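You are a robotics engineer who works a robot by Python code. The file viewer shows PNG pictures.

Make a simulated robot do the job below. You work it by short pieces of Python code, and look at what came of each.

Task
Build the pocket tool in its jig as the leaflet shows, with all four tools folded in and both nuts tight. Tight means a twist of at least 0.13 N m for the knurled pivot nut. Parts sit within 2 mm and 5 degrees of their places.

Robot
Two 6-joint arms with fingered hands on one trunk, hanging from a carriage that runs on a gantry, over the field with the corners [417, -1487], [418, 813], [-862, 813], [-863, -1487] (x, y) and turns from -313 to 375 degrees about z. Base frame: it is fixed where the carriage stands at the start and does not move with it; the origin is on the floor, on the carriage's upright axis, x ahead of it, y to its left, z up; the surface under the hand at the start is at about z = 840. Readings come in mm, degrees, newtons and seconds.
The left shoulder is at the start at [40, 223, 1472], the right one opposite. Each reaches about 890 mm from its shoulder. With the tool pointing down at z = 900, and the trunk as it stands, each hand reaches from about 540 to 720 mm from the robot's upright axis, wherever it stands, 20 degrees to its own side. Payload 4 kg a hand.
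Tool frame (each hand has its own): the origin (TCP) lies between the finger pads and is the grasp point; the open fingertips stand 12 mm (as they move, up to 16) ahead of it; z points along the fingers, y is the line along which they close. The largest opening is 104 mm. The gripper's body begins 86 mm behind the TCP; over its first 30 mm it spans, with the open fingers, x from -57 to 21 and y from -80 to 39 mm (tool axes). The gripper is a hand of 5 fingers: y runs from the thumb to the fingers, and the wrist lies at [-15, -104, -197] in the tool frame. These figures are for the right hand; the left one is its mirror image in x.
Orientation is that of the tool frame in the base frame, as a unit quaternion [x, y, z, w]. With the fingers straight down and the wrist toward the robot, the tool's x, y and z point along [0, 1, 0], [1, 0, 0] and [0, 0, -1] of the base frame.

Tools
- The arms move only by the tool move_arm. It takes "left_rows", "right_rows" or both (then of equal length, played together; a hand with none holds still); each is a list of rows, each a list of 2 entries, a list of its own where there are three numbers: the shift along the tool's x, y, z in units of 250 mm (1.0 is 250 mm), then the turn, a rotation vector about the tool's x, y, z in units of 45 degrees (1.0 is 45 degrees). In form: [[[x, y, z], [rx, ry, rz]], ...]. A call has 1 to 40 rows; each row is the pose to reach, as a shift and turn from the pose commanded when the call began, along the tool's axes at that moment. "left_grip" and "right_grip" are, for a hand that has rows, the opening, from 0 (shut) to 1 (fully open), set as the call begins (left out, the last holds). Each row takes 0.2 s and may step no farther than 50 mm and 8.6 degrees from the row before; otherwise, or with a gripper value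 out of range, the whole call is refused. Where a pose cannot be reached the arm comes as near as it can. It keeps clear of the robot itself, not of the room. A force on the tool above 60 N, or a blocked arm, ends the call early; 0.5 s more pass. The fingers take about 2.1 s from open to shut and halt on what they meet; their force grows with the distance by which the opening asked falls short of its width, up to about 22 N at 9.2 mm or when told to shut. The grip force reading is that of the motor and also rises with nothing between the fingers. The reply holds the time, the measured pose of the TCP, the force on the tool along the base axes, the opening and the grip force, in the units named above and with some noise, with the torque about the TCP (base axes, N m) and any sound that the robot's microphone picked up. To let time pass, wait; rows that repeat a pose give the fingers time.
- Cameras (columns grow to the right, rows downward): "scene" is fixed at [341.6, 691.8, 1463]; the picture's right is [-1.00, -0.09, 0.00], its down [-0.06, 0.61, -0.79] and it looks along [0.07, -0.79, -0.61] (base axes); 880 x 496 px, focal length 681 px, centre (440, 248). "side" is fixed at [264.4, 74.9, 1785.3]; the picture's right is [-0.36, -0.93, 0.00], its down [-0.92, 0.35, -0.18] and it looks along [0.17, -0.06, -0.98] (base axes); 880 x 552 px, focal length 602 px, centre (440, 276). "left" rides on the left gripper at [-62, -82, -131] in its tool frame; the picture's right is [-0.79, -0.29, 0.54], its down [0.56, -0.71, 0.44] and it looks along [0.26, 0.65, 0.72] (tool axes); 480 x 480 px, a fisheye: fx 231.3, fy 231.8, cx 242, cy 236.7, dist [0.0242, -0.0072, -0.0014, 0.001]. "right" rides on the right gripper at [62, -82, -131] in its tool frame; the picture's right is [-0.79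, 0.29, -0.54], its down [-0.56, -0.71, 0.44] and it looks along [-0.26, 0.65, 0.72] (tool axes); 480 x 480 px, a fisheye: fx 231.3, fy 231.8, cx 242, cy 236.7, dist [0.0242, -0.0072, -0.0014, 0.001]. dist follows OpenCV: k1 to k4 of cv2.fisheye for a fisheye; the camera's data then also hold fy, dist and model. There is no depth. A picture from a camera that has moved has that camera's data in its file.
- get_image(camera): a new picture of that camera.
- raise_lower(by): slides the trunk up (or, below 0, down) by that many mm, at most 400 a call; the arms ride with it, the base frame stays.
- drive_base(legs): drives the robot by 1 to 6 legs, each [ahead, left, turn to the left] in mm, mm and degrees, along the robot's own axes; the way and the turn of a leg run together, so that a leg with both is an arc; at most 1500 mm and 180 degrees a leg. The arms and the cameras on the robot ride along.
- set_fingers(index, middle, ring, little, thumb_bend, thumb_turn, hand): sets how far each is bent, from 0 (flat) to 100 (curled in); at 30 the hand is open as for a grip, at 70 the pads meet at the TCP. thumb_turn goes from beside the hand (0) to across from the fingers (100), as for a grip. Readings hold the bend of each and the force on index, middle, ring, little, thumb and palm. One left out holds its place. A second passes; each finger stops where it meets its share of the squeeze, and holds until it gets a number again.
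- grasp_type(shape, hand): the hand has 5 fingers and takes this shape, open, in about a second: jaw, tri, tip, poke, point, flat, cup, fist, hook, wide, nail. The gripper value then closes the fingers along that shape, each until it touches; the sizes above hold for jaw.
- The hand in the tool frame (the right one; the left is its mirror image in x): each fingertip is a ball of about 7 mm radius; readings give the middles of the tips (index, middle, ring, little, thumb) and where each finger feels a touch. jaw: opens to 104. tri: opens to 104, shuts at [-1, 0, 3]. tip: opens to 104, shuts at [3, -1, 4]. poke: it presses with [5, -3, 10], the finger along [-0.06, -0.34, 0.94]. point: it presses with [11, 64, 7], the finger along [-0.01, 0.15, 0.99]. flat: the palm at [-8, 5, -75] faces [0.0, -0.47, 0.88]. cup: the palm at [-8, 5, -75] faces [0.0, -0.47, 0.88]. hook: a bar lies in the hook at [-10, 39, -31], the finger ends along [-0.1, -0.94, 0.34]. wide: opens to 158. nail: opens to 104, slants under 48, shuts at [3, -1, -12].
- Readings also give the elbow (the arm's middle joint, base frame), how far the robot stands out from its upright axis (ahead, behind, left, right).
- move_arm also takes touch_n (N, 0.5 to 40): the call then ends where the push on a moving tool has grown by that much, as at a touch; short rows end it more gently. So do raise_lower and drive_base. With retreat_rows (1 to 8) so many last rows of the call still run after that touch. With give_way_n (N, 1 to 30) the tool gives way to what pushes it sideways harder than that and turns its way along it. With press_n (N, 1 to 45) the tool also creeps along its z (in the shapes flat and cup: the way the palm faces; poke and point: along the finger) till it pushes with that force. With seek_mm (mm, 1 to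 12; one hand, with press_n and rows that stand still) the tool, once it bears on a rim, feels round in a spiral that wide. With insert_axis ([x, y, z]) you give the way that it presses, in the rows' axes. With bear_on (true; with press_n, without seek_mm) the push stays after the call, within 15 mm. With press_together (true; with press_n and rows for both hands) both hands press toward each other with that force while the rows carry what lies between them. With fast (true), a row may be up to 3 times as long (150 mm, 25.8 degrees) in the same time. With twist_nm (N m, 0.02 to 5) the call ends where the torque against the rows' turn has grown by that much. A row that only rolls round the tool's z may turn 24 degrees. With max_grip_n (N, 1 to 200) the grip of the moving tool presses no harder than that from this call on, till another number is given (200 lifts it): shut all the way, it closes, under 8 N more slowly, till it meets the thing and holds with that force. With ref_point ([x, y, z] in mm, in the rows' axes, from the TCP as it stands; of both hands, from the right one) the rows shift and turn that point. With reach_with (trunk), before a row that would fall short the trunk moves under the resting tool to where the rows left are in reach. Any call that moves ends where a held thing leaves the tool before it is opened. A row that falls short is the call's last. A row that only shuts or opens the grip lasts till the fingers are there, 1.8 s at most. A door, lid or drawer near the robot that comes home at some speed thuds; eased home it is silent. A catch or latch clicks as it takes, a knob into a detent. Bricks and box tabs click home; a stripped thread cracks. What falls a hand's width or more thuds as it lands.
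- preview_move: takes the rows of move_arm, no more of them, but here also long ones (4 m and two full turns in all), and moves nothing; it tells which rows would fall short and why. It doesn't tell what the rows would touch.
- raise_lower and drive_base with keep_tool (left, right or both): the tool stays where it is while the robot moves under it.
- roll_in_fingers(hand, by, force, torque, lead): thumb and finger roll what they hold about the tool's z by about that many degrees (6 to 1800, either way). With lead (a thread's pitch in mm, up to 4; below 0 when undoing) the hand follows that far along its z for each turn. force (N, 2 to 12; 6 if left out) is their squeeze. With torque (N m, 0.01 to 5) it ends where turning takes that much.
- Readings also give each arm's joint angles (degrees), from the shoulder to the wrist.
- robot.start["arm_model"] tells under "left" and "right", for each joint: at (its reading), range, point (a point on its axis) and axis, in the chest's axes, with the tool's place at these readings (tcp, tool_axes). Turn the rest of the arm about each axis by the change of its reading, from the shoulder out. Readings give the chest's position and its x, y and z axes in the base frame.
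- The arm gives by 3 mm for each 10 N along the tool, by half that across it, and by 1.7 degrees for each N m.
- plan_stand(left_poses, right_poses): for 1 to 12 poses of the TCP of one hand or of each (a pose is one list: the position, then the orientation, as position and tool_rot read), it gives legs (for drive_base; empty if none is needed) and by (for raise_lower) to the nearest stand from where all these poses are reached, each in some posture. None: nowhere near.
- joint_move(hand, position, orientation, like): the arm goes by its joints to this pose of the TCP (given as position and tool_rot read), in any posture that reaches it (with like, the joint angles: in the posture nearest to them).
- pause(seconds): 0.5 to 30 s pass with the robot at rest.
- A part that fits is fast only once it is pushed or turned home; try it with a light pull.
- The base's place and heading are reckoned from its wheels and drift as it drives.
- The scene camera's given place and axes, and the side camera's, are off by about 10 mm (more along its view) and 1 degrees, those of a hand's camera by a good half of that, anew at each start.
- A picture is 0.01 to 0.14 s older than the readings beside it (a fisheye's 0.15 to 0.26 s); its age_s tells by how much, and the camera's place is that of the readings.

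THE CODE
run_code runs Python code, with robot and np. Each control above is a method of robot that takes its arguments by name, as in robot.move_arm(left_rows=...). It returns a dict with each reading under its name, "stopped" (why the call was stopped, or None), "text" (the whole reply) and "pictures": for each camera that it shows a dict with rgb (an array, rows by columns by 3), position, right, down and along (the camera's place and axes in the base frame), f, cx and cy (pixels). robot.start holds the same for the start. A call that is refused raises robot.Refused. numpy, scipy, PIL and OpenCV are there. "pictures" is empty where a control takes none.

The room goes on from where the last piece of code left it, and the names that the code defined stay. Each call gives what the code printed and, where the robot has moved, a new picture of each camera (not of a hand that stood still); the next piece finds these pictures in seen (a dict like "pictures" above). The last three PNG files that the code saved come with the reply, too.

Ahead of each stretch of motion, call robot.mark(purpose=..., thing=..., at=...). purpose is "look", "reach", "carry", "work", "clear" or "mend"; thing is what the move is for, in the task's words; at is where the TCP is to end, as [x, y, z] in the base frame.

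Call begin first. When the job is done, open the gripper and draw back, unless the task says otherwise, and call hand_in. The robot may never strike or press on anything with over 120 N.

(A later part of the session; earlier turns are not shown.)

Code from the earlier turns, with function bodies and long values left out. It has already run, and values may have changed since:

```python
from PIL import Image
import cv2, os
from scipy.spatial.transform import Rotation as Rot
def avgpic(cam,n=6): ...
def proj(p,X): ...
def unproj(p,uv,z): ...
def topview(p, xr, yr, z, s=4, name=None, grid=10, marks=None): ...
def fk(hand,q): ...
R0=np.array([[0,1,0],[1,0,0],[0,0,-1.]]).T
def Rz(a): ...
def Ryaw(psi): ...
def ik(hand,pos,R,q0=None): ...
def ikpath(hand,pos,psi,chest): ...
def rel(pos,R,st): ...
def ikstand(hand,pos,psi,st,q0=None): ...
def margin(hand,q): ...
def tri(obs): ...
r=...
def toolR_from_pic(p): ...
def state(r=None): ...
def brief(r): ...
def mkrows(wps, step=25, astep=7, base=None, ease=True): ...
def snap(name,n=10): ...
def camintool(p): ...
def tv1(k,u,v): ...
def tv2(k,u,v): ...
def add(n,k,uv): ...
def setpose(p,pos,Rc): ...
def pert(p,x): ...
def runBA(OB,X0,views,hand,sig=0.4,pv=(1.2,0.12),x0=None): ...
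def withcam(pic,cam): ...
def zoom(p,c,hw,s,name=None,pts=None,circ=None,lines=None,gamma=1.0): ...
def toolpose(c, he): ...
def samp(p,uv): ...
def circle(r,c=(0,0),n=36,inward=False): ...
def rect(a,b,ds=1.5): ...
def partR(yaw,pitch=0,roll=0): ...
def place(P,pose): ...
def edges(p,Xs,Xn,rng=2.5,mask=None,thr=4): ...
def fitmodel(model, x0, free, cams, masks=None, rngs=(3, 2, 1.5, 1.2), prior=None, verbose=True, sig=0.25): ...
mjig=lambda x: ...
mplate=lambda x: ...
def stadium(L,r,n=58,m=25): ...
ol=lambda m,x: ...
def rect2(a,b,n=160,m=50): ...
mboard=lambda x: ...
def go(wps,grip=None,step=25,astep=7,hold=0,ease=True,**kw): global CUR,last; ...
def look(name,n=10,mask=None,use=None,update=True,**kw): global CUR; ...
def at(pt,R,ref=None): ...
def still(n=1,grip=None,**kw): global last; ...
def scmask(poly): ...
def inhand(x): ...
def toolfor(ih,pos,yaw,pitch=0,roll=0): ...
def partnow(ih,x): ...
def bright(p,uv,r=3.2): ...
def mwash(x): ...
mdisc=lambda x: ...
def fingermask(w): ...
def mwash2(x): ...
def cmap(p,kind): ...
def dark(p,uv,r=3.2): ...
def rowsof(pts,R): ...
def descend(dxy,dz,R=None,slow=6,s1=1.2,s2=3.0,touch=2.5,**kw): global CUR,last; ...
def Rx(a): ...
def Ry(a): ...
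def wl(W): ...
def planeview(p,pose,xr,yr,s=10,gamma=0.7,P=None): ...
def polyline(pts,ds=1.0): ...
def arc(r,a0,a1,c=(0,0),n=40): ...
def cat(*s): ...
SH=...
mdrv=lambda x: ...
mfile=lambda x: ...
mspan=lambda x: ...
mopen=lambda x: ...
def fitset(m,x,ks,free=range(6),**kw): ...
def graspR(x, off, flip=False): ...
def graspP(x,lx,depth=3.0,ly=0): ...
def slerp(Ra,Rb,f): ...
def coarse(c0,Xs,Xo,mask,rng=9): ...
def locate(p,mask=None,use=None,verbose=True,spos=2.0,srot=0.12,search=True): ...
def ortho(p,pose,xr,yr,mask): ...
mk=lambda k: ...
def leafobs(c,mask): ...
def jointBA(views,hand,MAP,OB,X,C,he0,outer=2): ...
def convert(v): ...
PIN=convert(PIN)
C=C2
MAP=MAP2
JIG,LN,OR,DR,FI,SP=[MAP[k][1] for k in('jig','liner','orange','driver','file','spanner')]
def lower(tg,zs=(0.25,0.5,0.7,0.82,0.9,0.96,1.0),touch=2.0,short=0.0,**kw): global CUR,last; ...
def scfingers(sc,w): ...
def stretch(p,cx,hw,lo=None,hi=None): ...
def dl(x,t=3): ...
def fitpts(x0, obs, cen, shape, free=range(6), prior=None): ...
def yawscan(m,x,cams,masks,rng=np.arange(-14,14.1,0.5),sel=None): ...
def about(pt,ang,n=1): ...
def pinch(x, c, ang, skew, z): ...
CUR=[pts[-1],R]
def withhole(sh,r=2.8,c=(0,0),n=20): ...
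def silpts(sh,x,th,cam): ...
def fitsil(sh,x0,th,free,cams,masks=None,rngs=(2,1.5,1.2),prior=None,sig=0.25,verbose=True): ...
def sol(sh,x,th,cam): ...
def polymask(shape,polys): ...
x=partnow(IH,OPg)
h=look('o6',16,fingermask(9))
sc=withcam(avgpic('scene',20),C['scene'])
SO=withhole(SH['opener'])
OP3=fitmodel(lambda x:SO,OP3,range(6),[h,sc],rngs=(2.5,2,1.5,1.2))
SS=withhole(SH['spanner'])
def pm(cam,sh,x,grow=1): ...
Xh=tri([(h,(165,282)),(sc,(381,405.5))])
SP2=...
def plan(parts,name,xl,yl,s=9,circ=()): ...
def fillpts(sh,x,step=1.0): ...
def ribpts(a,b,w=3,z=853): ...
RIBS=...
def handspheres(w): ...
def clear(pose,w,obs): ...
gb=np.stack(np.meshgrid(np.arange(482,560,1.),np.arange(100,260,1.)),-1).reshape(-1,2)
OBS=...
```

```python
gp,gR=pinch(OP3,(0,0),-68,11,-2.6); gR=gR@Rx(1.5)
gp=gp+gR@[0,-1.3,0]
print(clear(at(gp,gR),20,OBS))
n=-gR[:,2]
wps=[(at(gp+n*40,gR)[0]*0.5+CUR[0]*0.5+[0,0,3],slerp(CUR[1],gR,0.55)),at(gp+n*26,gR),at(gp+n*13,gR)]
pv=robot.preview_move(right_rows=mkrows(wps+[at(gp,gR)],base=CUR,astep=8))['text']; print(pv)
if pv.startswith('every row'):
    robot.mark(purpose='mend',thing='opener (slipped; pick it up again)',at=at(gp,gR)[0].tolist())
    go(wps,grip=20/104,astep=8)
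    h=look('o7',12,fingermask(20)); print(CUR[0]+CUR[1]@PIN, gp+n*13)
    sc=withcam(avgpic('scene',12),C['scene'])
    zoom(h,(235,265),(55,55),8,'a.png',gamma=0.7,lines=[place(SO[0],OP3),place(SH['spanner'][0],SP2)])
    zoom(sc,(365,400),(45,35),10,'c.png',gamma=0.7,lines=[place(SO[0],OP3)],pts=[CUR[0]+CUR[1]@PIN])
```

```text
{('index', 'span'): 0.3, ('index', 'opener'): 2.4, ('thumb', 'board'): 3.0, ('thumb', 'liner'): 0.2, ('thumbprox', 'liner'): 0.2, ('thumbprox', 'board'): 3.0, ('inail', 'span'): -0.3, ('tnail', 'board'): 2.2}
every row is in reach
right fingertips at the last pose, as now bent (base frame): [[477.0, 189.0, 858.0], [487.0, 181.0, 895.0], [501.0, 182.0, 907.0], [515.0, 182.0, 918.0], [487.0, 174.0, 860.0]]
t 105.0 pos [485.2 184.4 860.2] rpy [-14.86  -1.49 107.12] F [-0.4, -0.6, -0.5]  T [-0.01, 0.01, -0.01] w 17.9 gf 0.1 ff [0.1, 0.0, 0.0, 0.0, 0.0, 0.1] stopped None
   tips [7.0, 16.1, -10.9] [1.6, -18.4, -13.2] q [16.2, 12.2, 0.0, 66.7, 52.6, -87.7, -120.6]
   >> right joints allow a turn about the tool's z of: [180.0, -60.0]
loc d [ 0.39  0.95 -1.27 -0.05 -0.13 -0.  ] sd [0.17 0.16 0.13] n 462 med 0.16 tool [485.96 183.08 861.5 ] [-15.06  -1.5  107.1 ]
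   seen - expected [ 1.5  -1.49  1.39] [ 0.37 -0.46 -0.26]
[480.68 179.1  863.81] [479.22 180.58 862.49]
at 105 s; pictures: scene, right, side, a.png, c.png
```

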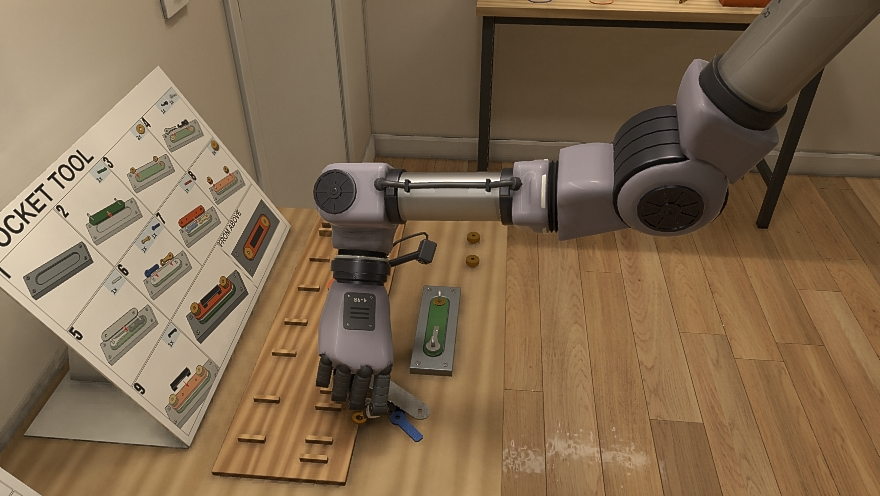

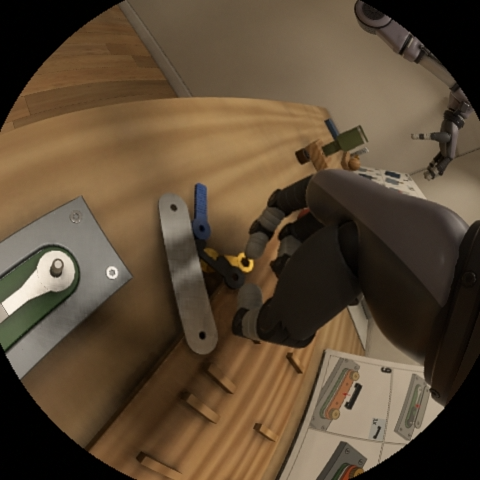

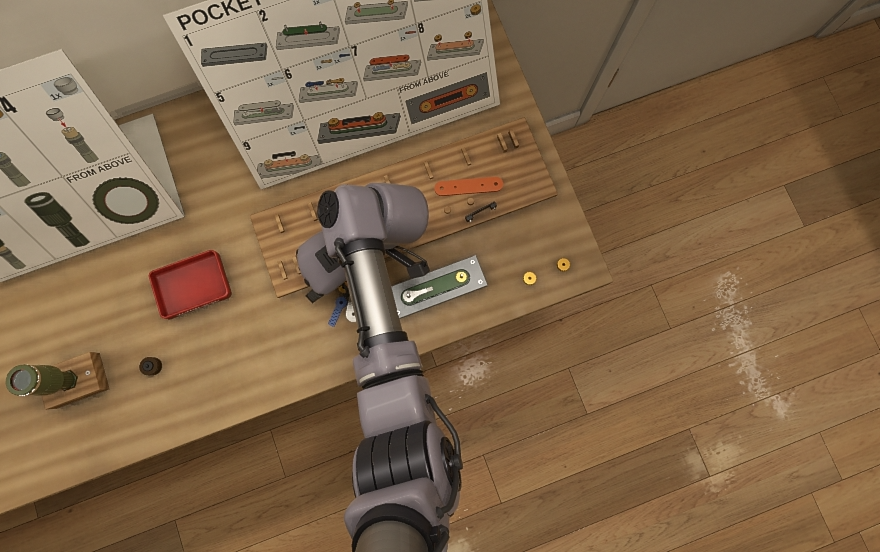

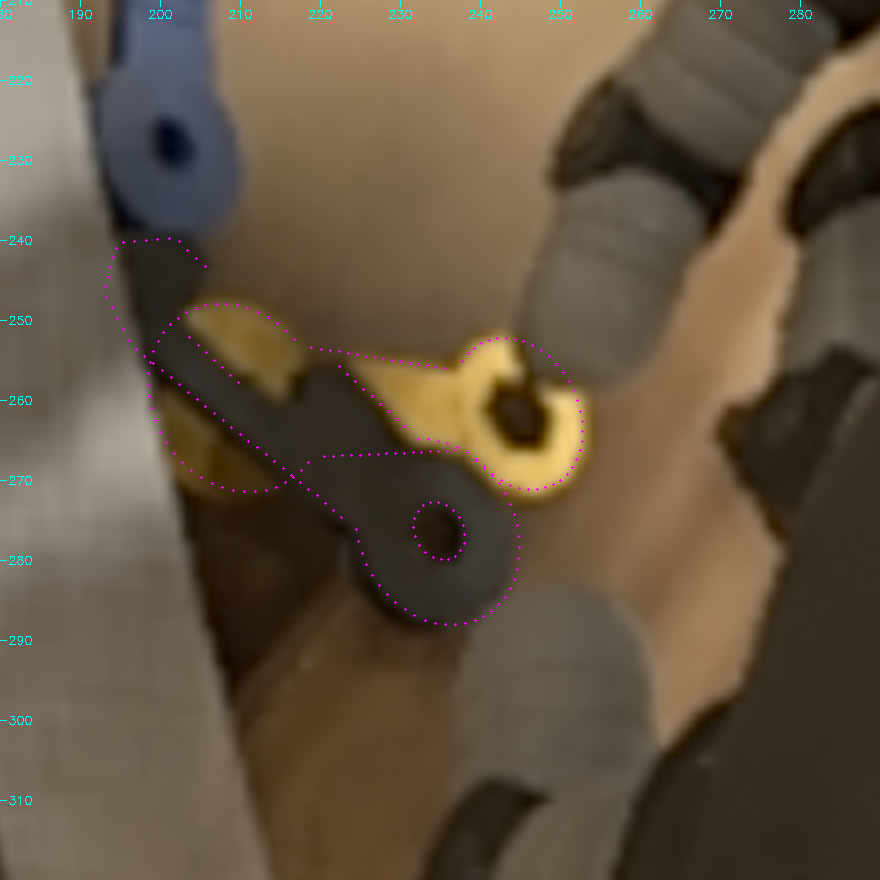

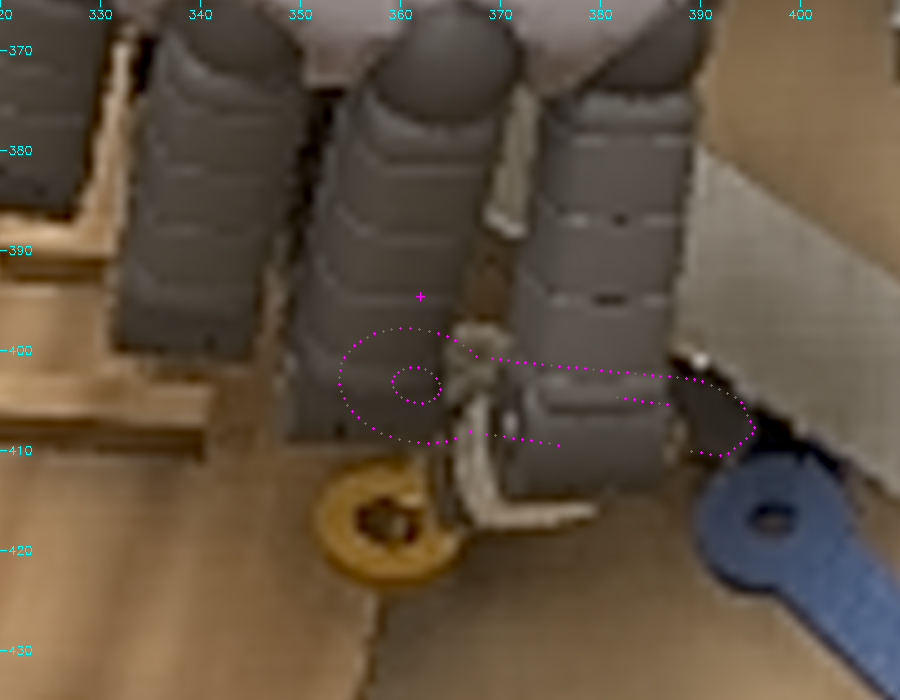

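```python
m7=fingermask(18)|polymask((480,480),[[(185,235),(197,240),(201,262),(204,280),(185,280)]])
OP3=fitmodel(lambda x:SO,OP3,range(6),[C['o6'],C['sc_o6'],h],[None,None,m7],rngs=(1.5,1.2))
SP2=fitmodel(lambda x:SH['spanner'],SP2,range(6),[C['o6'],C['sc_o6'],h],[pm(C['o6'],SH['opener'],OP3,0),pm(C['sc_o6'],SH['opener'],OP3,0),m7|pm(h,SH['opener'],OP3,0)],rngs=(1.5,1.2))
OBS['span']=fillpts(SH['spanner'],SP2); OBS['opener']=fillpts(SH['opener'],OP3)
gp,gR=pinch(OP3,(0,0),-68,11,-2.6); gR=gR@Rx(1.5); gp=gp+gR@[0,-1.3,0]; n=-gR[:,2]
print(gp,clear(at(gp,gR),18,OBS))
tg=at(gp+n*5,gR)
pts=[tg[0]+n*6,tg[0]+n*2.5,tg[0]]
last=robot.move_arm(right_rows=rowsof(pts,gR)); brief(last); CUR=[pts[-1],gR]
h=look('o8',12,fingermask(18)); print(gR.T@(CUR[0]+CUR[1]@PIN-gp))
zoom(h,(240,268),(45,45),10,'a.png',gamma=0.6,lines=[place(SO[0],OP3),place(SH['spanner'][0],SP2)],pts=[CUR[0]+CUR[1]@(PIN+[0,0,-2.6])])
```

```text
fit [481.45 182.67 852.34 185.03 -12.58  -6.3 ] sd [0.07 0.05 0.07 0.17 0.28 0.57] [(119, 0.3), (119, 0.18), (94, 0.26)]
fit [460.64 178.29 844.34  49.44  13.03  -3.76] sd [0.11 0.07 0.21 0.24 0.43 0.93] [(70, 0.15), (69, 0.12), (36, 0.15)]
[482.36 181.76 849.77] {('index', 'span'): 0.6, ('index', 'opener'): 1.6, ('thumb', 'board'): 2.2, ('thumb', 'opener'): 3.5, ('thumb', 'liner'): -0.2, ('thumbprox', 'liner'): -0.2, ('thumbprox', 'board'): 2.2, ('inail', 'span'): 0.0, ('tnail', 'board'): 1.8}
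t 106.0 pos [485.8 187.9 851.3] rpy [-13.28  -1.85 107.  ] F [0.6, 0.2, 0.2]  T [0.02, -0.02, -0.01] w 17.9 gf 0.1 ff [0.0, 0.1, 0.1, 0.0, 0.0, 0.1] stopped None
   tips [7.0, 16.1, -10.9] [1.6, -18.4, -13.2] q [18.2, 11.2, 0.0, 62.4, 51.2, -87.6, -121.3]
   >> right joints allow a turn about the tool's z of: [180.0, -60.0]
loc d [-0.43 -0.6  -2.48 -0.02  0.02  0.  ] sd [0.16 0.14 0.12] n 453 med 0.14 tool [485.66 185.7  852.95] [-13.32  -1.87 106.99]
   seen - expected [-0.86  0.49  0.78] [-0.37  0.13  0.19]
[ 0.46  0.74 -5.92]
at 106 s; pictures: scene, right, side, a.png
```

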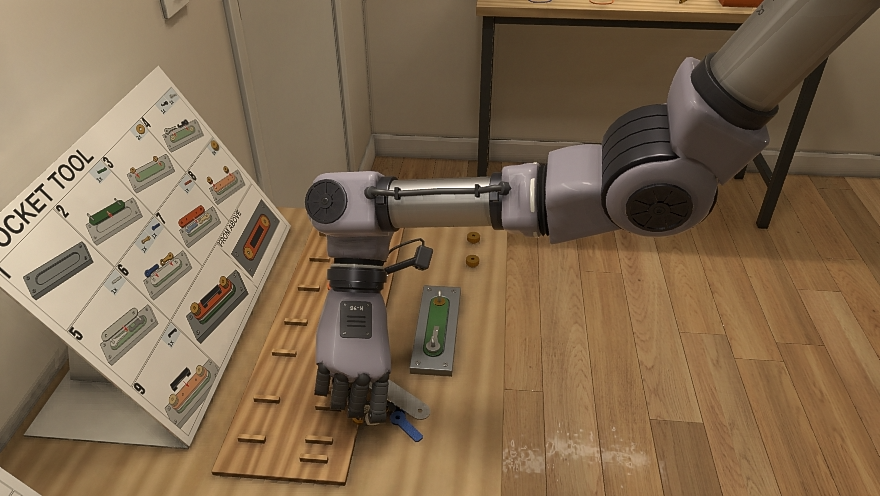

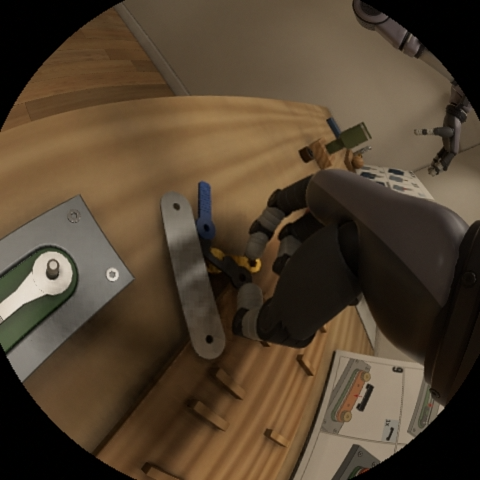

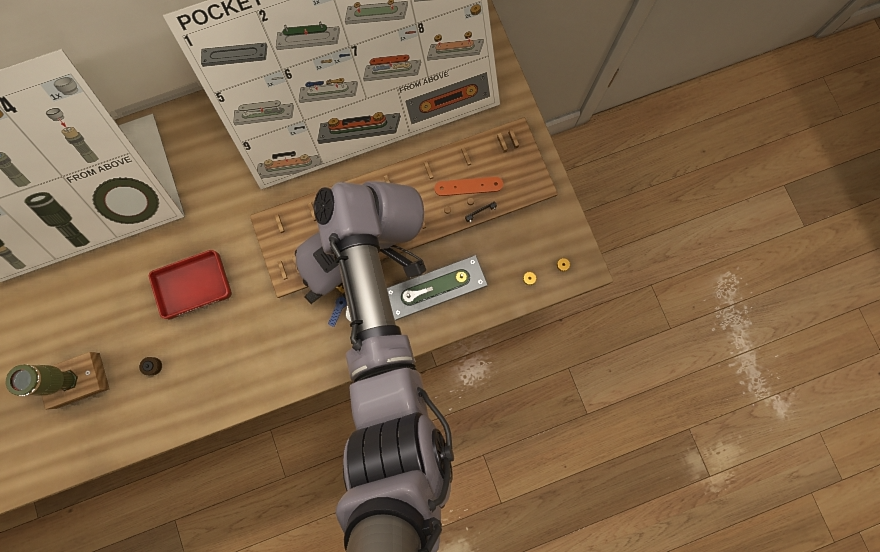

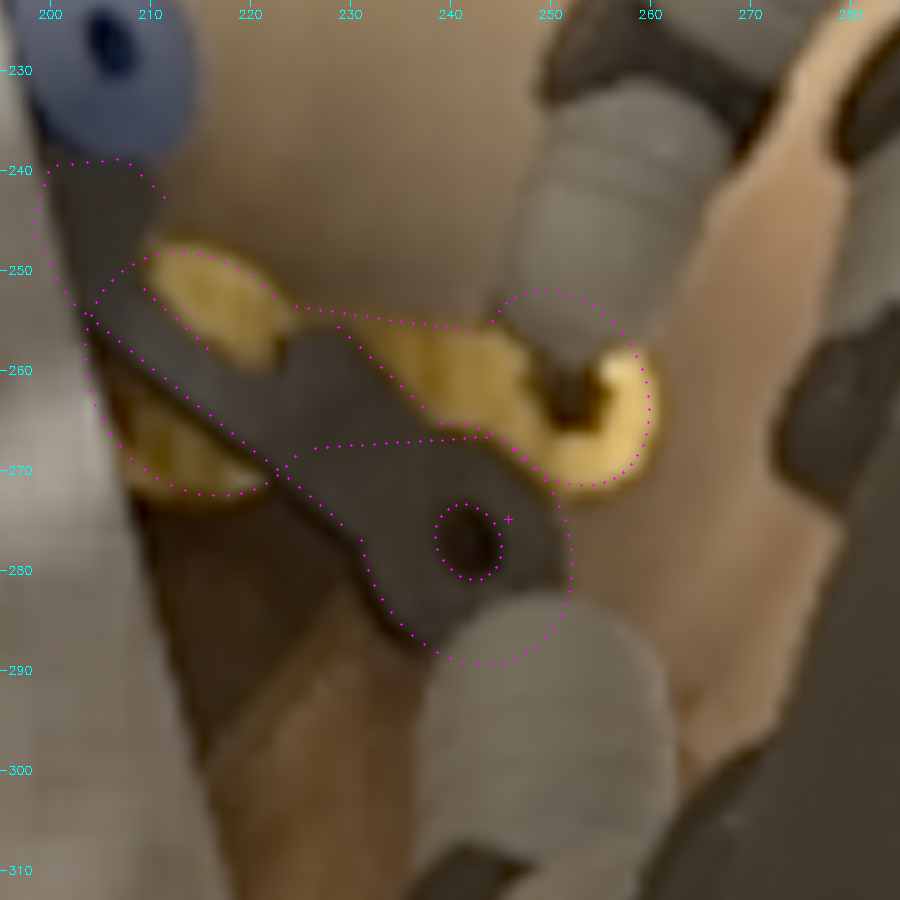

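```python
tg=at(gp,gR)
pts=[tg[0]+n*3.5,tg[0]+n*1.8,tg[0]+n*0.6,tg[0]-n*0.3]
last=robot.move_arm(right_rows=rowsof(pts,gR),touch_n=2); brief(last); print(last.get('right_touch')); CUR=[pts[-1],gR]
h=look('o9',12,fingermask(18)); print(gR.T@(CUR[0]+CUR[1]@PIN-gp))
zoom(h,(240,268),(45,45),10,'a.png',gamma=0.6,lines=[place(SO[0],OP3),place(SH['spanner'][0],SP2)],pts=[CUR[0]+CUR[1]@(PIN+[0,0,-2.6])])
```

```text
t 107.6 pos [487.1 184.8 845.6] rpy [-13.12  -2.41 106.49] F [-0.1, -1.1, 0.6]  T [-0.02, -0.01, 0.02] w 19.9 gf 0.0 ff [0.3, 0.0, 0.0, 0.0, 0.1, 0.0] stopped stopped in row 4 (right hand): the force on the tool changed by as much as was asked; the commanded pose now lies on the row's line, as far along as the tool got
   tips [7.1, 15.7, -12.2] [1.1, -18.7, -13.5] q [18.9, 11.4, 0.0, 60.0, 51.9, -86.5, -122.3]
   >> right joints allow a turn about the tool's z of: [190.0, -60.0]
   >> stopped in row 4 (right hand): the force on the tool changed by as much as was asked; the commanded pose now lies on the row's line, as far along as the tool got
None
loc d [-1.34  1.17  0.32  0.04 -0.14 -0.04] sd [0.14 0.13 0.11] n 437 med 0.14 tool [487.28 185.76 846.37] [-13.38  -2.32 106.49]
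   seen - expected [-0.37 -0.   -0.66] [ 0.07  0.2  -0.32]
[0.5  0.11 0.84]
at 108 s; pictures: scene, right, side, a.png
```

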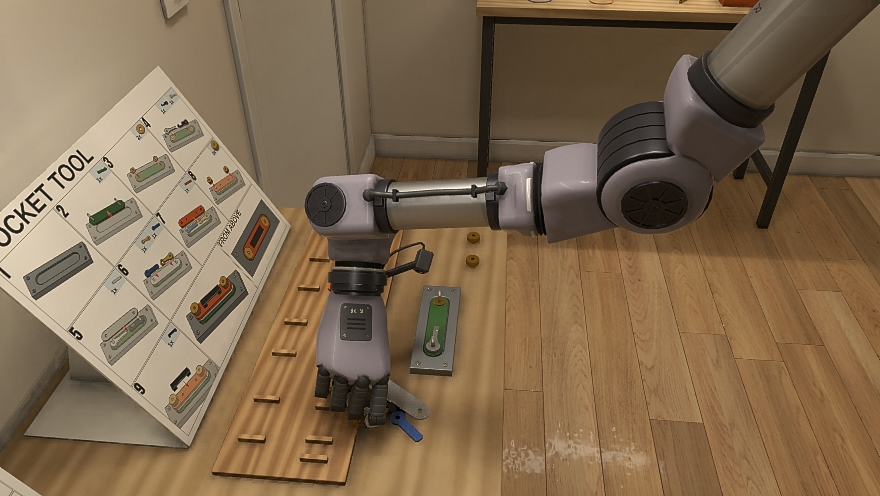

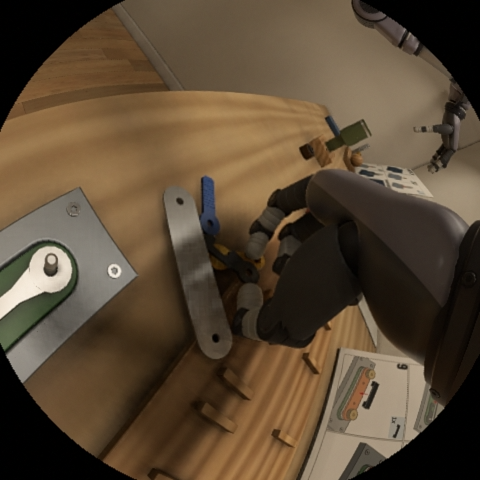

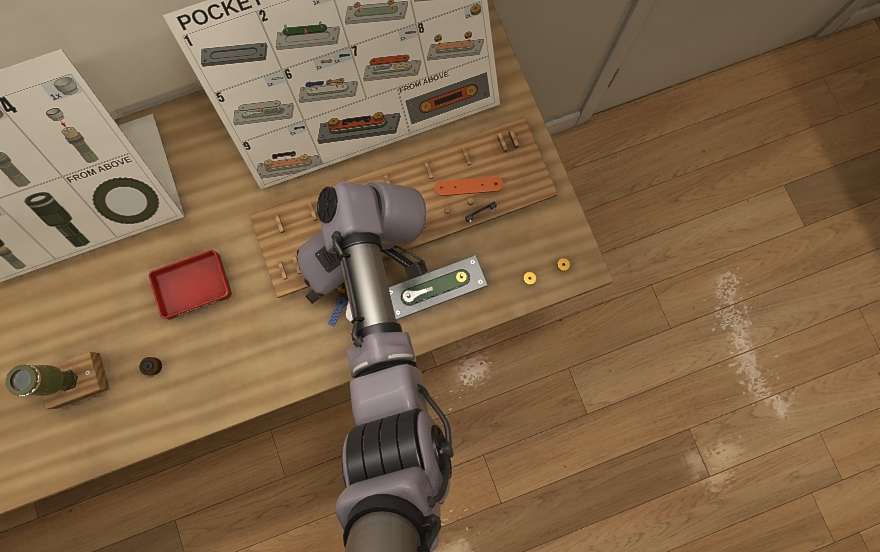

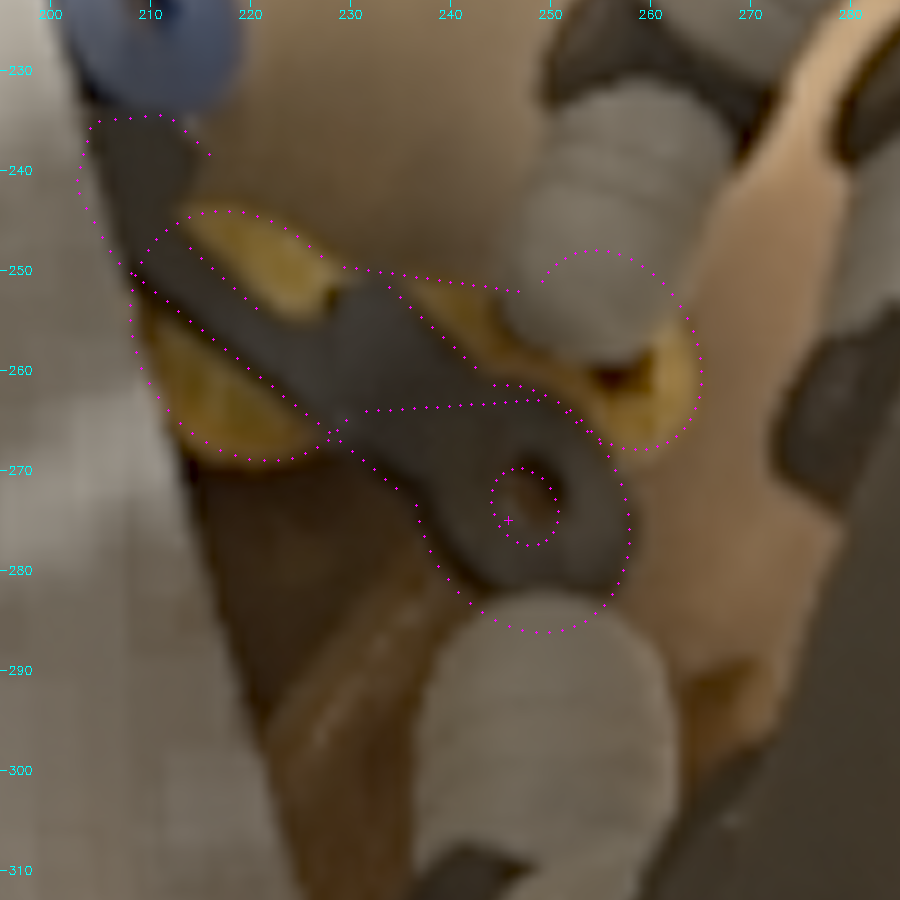

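```python
still(3,grip=0.0,max_grip_n=5)
h=look('o10',8,fingermask(11)); print(gR.T@(CUR[0]+CUR[1]@PIN-gp))
zoom(h,(240,268),(45,45),10,'a.png',gamma=0.6,lines=[place(SO[0],OP3),place(SH['spanner'][0],SP2)],pts=[CUR[0]+CUR[1]@(PIN+[0,0,-2.6])])
```

```text
t 108.9 pos [487.1 184.8 845.7] rpy [-13.12  -2.41 106.49] F [-0.2, -0.3, -1.2] [-0.22, 0.2, 0.94] T [0.01, 0.01, -0.01] w 13.5 gf 5.6 ff [3.6, 0.0, 0.1, 0.0, 3.7, 0.1] stopped None
   tips [7.0, 12.2, -12.8] [0.8, -14.5, -13.3] q [18.9, 11.4, 0.0, 60.1, 51.9, -86.5, -122.3]
   >> right joints allow a turn about the tool's z of: [190.0, -60.0]
   touch [[6.4, 7.0, -7.7], None, None, None, [1.8, -9.9, -5.8]]
loc d [-0.88  0.56  1.15  0.18  0.02 -0.03] sd [0.17 0.15 0.16] n 418 med 0.28 tool [487.29 186.44 845.99] [-13.32  -2.12 106.44]
   seen - expected [ 0.02  0.68 -0.39] [-0.21  0.   -0.05]
[0.39 0.75 1.28]
at 109 s; pictures: scene, right, side, a.png
```

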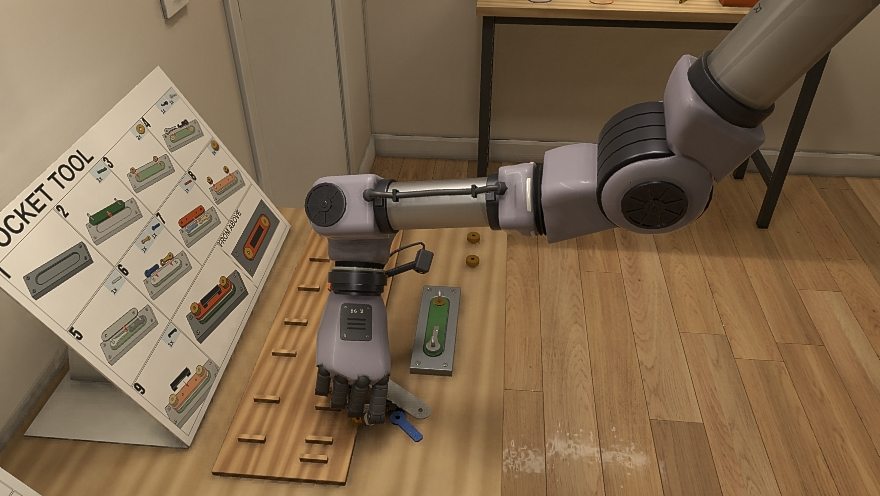

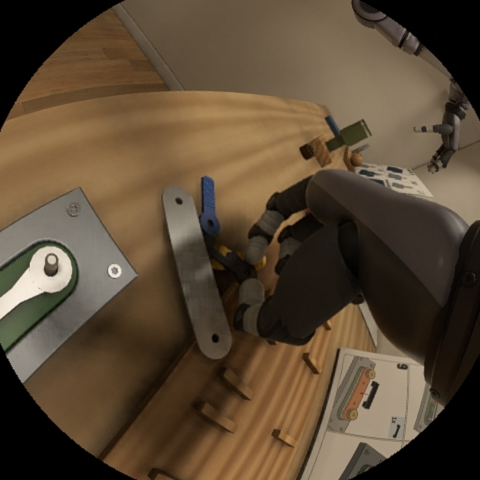

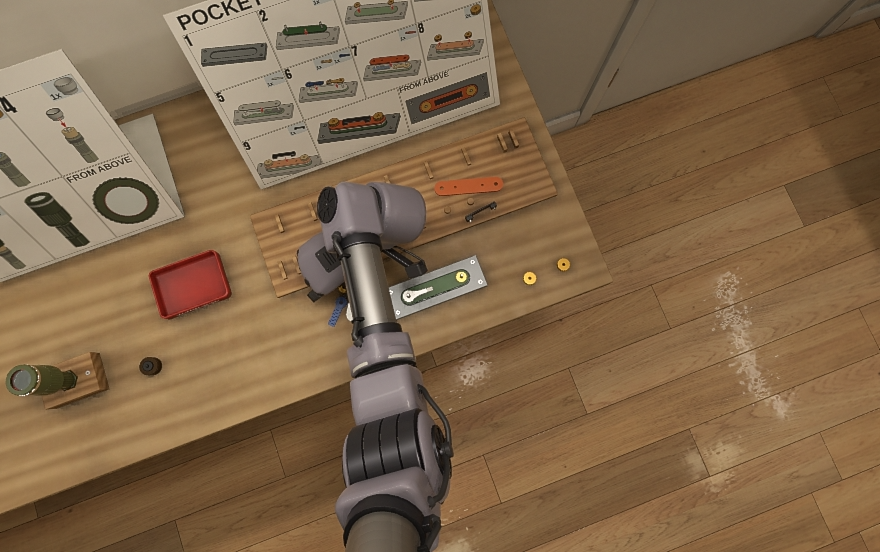

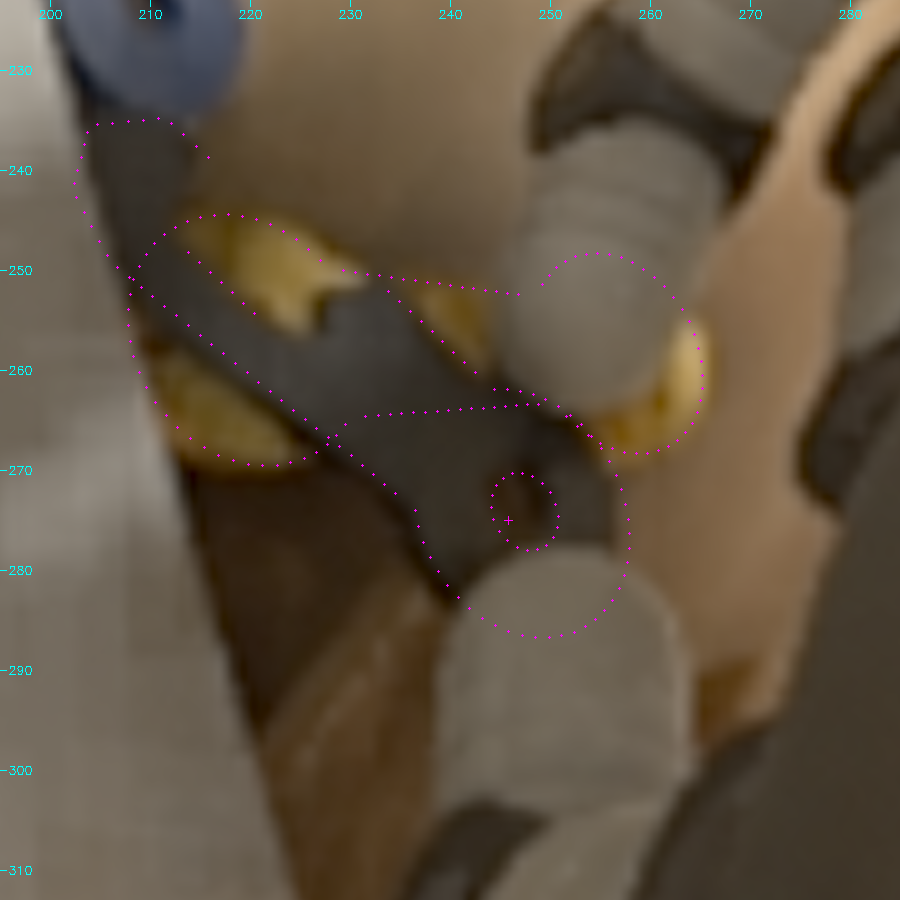

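```python
R=CUR[1].copy(); p0=CUR[0].copy()
OPg=OP3.copy(); OPg[:3]=CUR[0]+CUR[1]@(PIN+[-0.3,1.0,-3.0])
IH=inhand(OPg)
pts=[p0+[1.5,0.5,1.2],p0+[2.8,1,4],p0+[3,1,9],p0+[3,1,15]]
last=robot.move_arm(right_rows=rowsof(pts,R)); brief(last); print(last.get('right_touch')); CUR=[pts[-1],R]
ha=look('o11',4,fingermask(11))
r=robot.get_image(camera='right'); print(r['time'],r['right_grip_width'],r.get('right_touch'))
x=partnow(IH,OPg); print(x)
zoom(ha,(235,262),(45,45),10,'a.png',gamma=0.6,lines=[place(SO[0],x)])
```

```text
t 110.1 pos [490.1 188.2 860.2] rpy [-13.33  -2.25 106.59] F [-0.2, -0.2, -0.1]  T [-0.02, -0.05, -0.02] w 11.6 gf 4.8 ff [3.6, 0.0, 0.0, 0.0, 3.9, 0.0] stopped None
   tips [7.2, 10.5, -12.3] [-0.5, -14.7, -13.1] q [18.4, 11.5, 0.0, 63.7, 51.9, -88.4, -119.9]
   >> right joints allow a turn about the tool's z of: [180.0, -60.0]
[[5.4, 7.9, -6.4], None, None, None, [1.8, -10.2, -6.6]]
loc d [-1.19  0.2   1.58  0.22  0.12  0.05] sd [0.2  0.17 0.18] n 420 med 0.32 tool [491.89 188.07 858.05] [-13.38  -1.97 106.45]
   seen - expected [ 1.6   0.63 -2.94] [-0.13 -0.1   0.01]
Traceback (most recent call last):
  File "code100", line 7, in <module>
    r=robot.get_image(camera='right'); print(r['time'],r['right_grip_width'],r.get('right_touch'))
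                                             ~^^^^^^^^
KeyError: 'time'
at 110 s; pictures: scene, right, side
```

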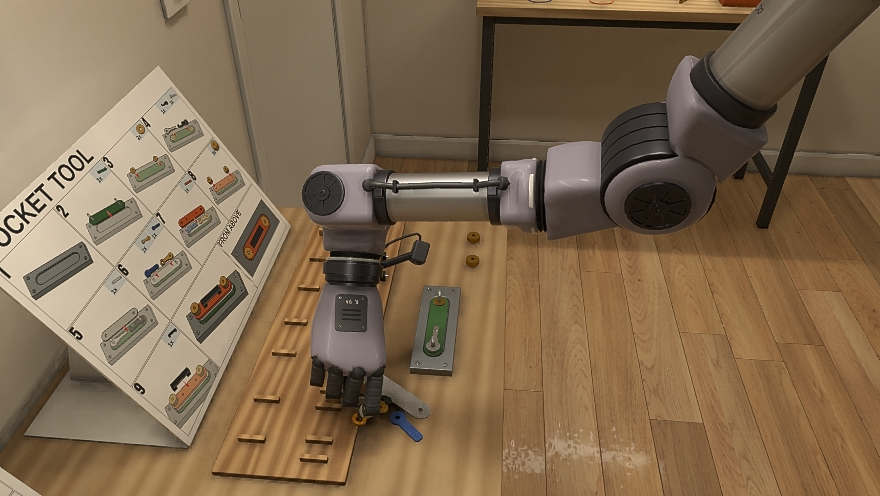

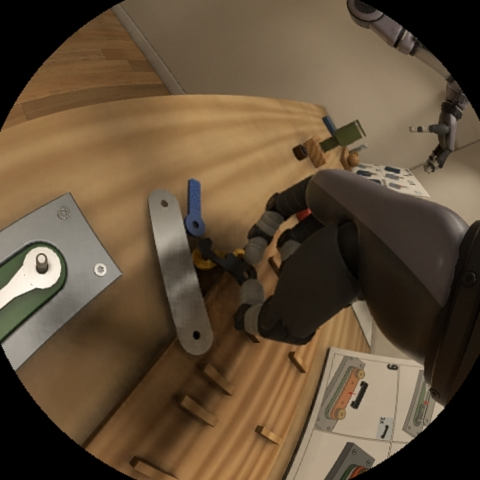

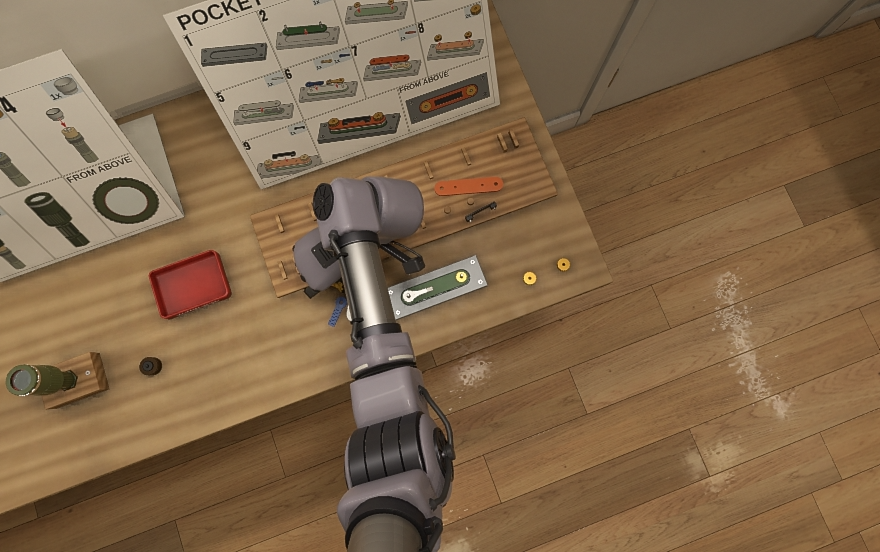

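```python
x=partnow(IH,OPg); print(x)
ha=withcam(avgpic('right',8),C['o11'])
a=zoom(ha,(230,258),(35,35),9,None,gamma=0.5,lines=[place(SO[0],x)])
r=robot.pause(seconds=2); print(r['time'],r['right_grip_width'],r.get('right_touch'),r['right_finger forces'])
hb=withcam(avgpic('right',8),C['o11'])
b=zoom(hb,(230,258),(35,35),9,None,gamma=0.5,lines=[place(SO[0],x)])
Image.fromarray(np.hstack([a,b])).save('a.png')
zoom(hb,(190,265),(100,100),4.5,'b.png',gamma=0.6,lines=[ol(mplate,LN),ol(mfile,FI),place(SH['spanner'][0],SP2)])
```

```text
[ 486.    184.89  863.55 -174.93  -12.66   -6.16]
112.1 11.6 [[4.3, 7.1, -5.3], None, None, None, [1.8, -10.3, -5.7]] [3.6, 0.0, 0.0, 0.1, 3.8, 0.1]
at 112 s; pictures: scene, side, a.png, b.png
```

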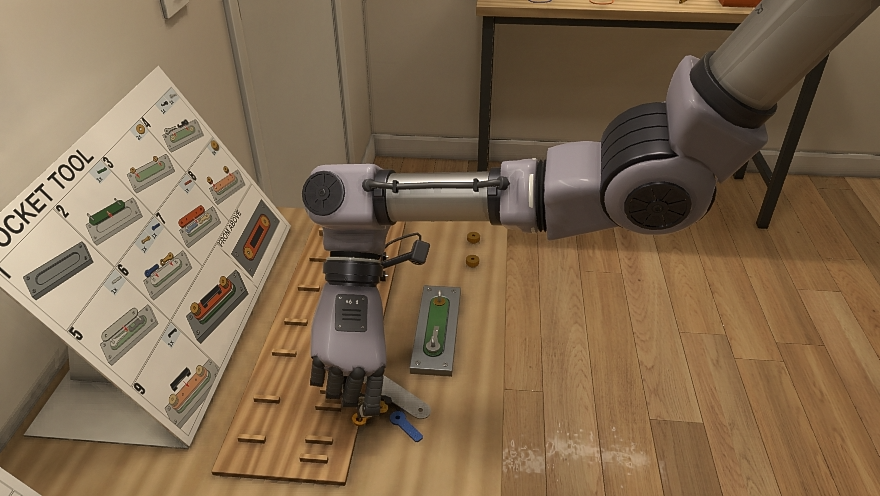

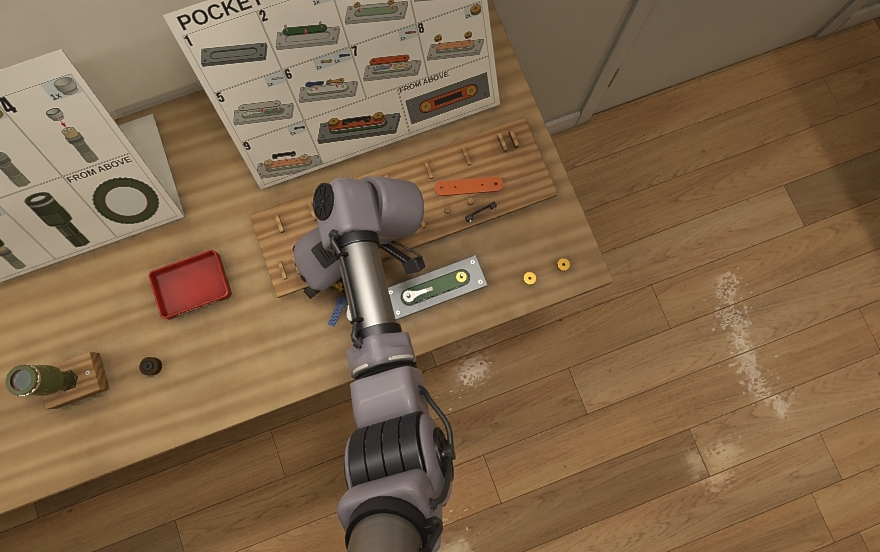

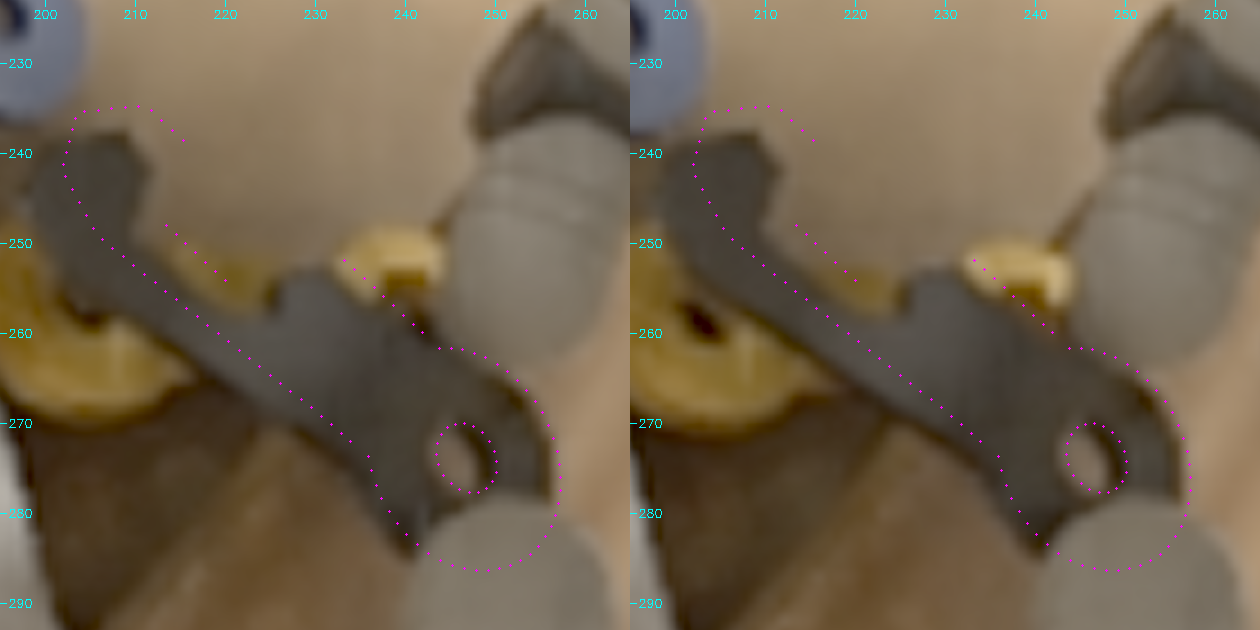

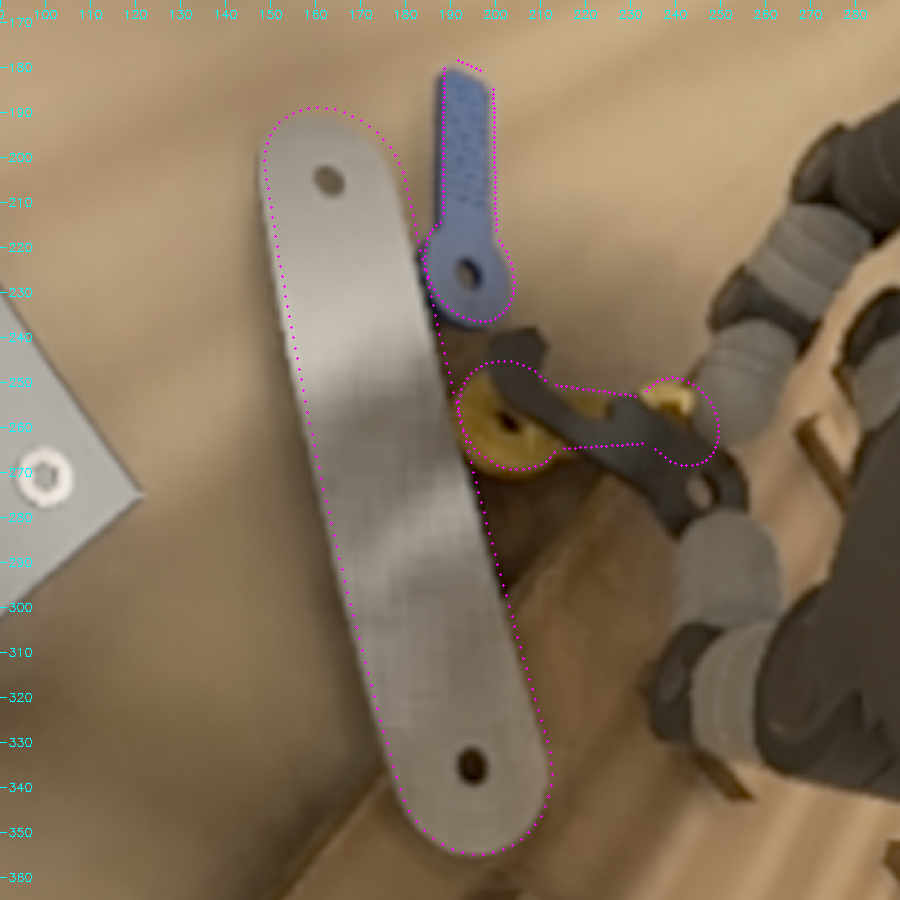

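```python
h=look('o12',10,fingermask(11)|pm(C['o11'],SH['opener'],x,4))
x=partnow(IH,OPg)
hm=polymask((480,480),[[(243,262),(242,246),(248,225),(280,225),(280,264),(256,265)],[(239,290),(242,281),(248,277.5),(258,277),(267,285),(267,320),(236,320)]] if False else [[(243,262),(242,246),(248,225),(280,225),(280,264),(256,265)],[(239,290),(242,281),(248,277),(258,277),(267,285),(267,320),(236,320)]])
x0=x.copy(); x0[4]-=5
x1=fitsil(SO,x0,1.5,range(6),[h],[hm],rngs=(3,2,1.5,1.2),prior={0:0.7,1:0.7,2:0.4,5:2})
zoom(h,(230,258),(35,35),13,'a.png',gamma=0.5,lines=[sol(SO,x1,1.5,h)])
IH=inhand(x1); print(IH[0])
tg=toolfor(IH,[409,-1.5,883],90.5); print(tg[0],Rot.from_matrix(tg[1]@R0.T).as_euler('xyz',degrees=True))
```

```text
loc d [ 0.21 -0.83 -0.06  0.17  0.09 -0.03] sd [0.2  0.18 0.19] n 408 med 0.30 tool [491.32 188.02 860.12] [-13.32  -2.1  106.41]
   seen - expected [-0.57 -0.05  2.07] [ 0.11  0.09 -0.04]
sil [ 485.13  184.49  865.36 -174.78  -17.72   -6.14] sd [0.18 0.32 0.31 1.49 1.68 0.95] [(89, 0.26)]
[ 5.53 -1.44 -6.75]
[411.23  -6.06 875.76] [ 5.2   0.66 10.5 ]
at 112 s; pictures: a.png
```

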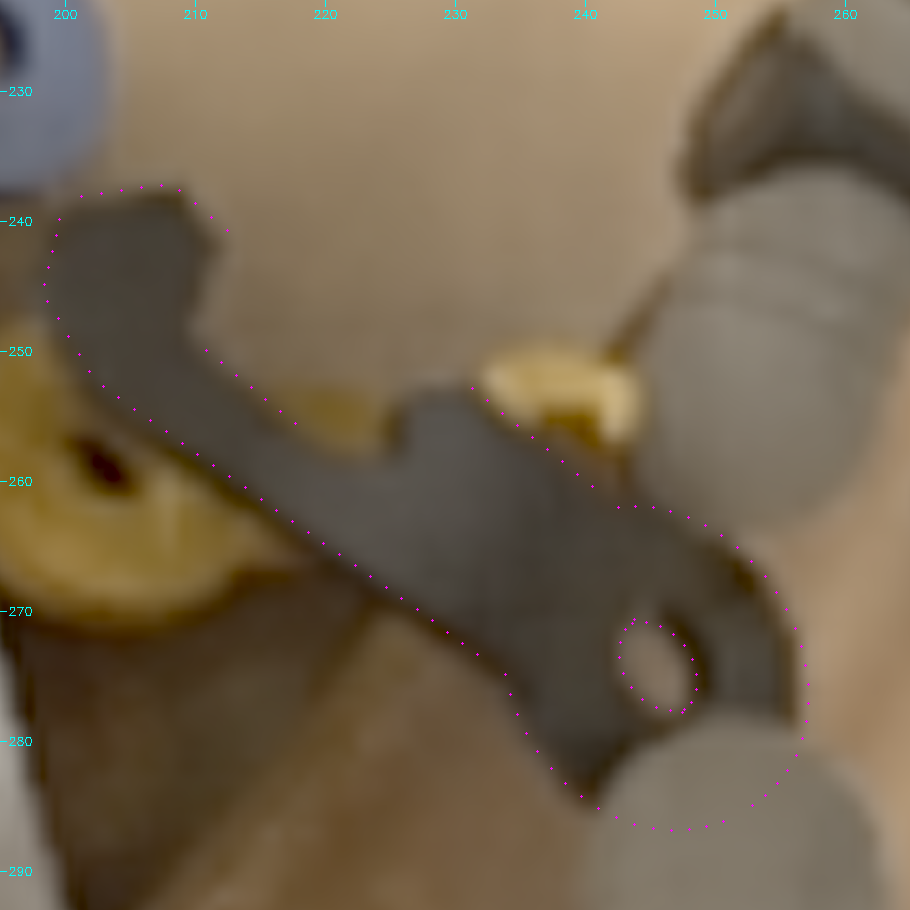

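```python
MAP.pop('liner',None)
robot.mark(purpose='carry',thing='opener',at=toolfor(IH,[409,-1.5,857.1],90.5)[0].tolist())
tg=toolfor(IH,[409,-1.5,881],90.5)
w1=toolfor(IH,[482,172,882],178,-10,-3); w2=toolfor(IH,[452,85,893],138,0,0); w3=toolfor(IH,[413,6,892],93,0,0); w4=toolfor(IH,[409,-1.5,886],90.5)
wps=[w1,w2,w3,w4,tg]
pv=robot.preview_move(right_rows=mkrows(wps,base=CUR,step=22,astep=7))['text']; print(pv)
if pv.startswith('every'):
    go(wps,step=22,astep=7,hold=2)
    h=look('o13',12,fingermask(11)); print(CUR[0]+CUR[1]@PIN)
    sc=withcam(avgpic('scene',16),C['scene'])
    x=partnow(IH,OPg); print(x)
    zoom(h,(232,265),(45,45),10,'a.png',gamma=0.6,lines=[sol(SO,x,1.5,h)],pts=[[409,-1.5,872.3]])
    zoom(sc,proj(sc,x[:3]+[0,15,-8]),(40,35),11,'c.png',gamma=0.6,lines=[sol(SO,x,1.5,sc)],pts=[[409,-1.5,872.3]])
```

```text
every row is in reach
right fingertips at the last pose, as now bent (base frame): [[420.0, 1.0, 886.0], [411.0, -22.0, 929.0], [412.0, -40.0, 935.0], [412.0, -55.0, 938.0], [396.0, -10.0, 886.0]]
t 115.8 pos [410.7  -6.3 874.3] rpy [ 5.65  0.37 10.66] F [-0.1, 0.6, 0.7] [0.14, 0.1, -0.42] T [-0.03, -0.01, 0.03] w 11.6 gf 5.1 ff [4.0, 0.0, 0.0, 0.1, 4.2, 0.0] stopped None
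   tips [7.2, 10.5, -12.3] [0.8, -15.2, -11.4] q [-13.5, 35.1, 0.0, 88.3, 53.3, -41.3, -20.3]
   >> right joints allow a turn about the tool's z of: [200.0, -100.0]
loc d [ 0.88  0.2  -0.02 -0.04  0.01 -0.13] sd [0.4  0.29 0.32] n 521 med 0.13 tool [410.31  -6.72 874.06] [ 5.56  0.47 10.64]
   seen - expected [-0.92 -0.66  0.3 ] [ 0.39 -0.12  0.14]
[407.27  -2.22 878.49]
[408.06  -2.21 881.33  90.64   0.39  -0.12]
at 116 s; pictures: scene, right, side, a.png, c.png
```

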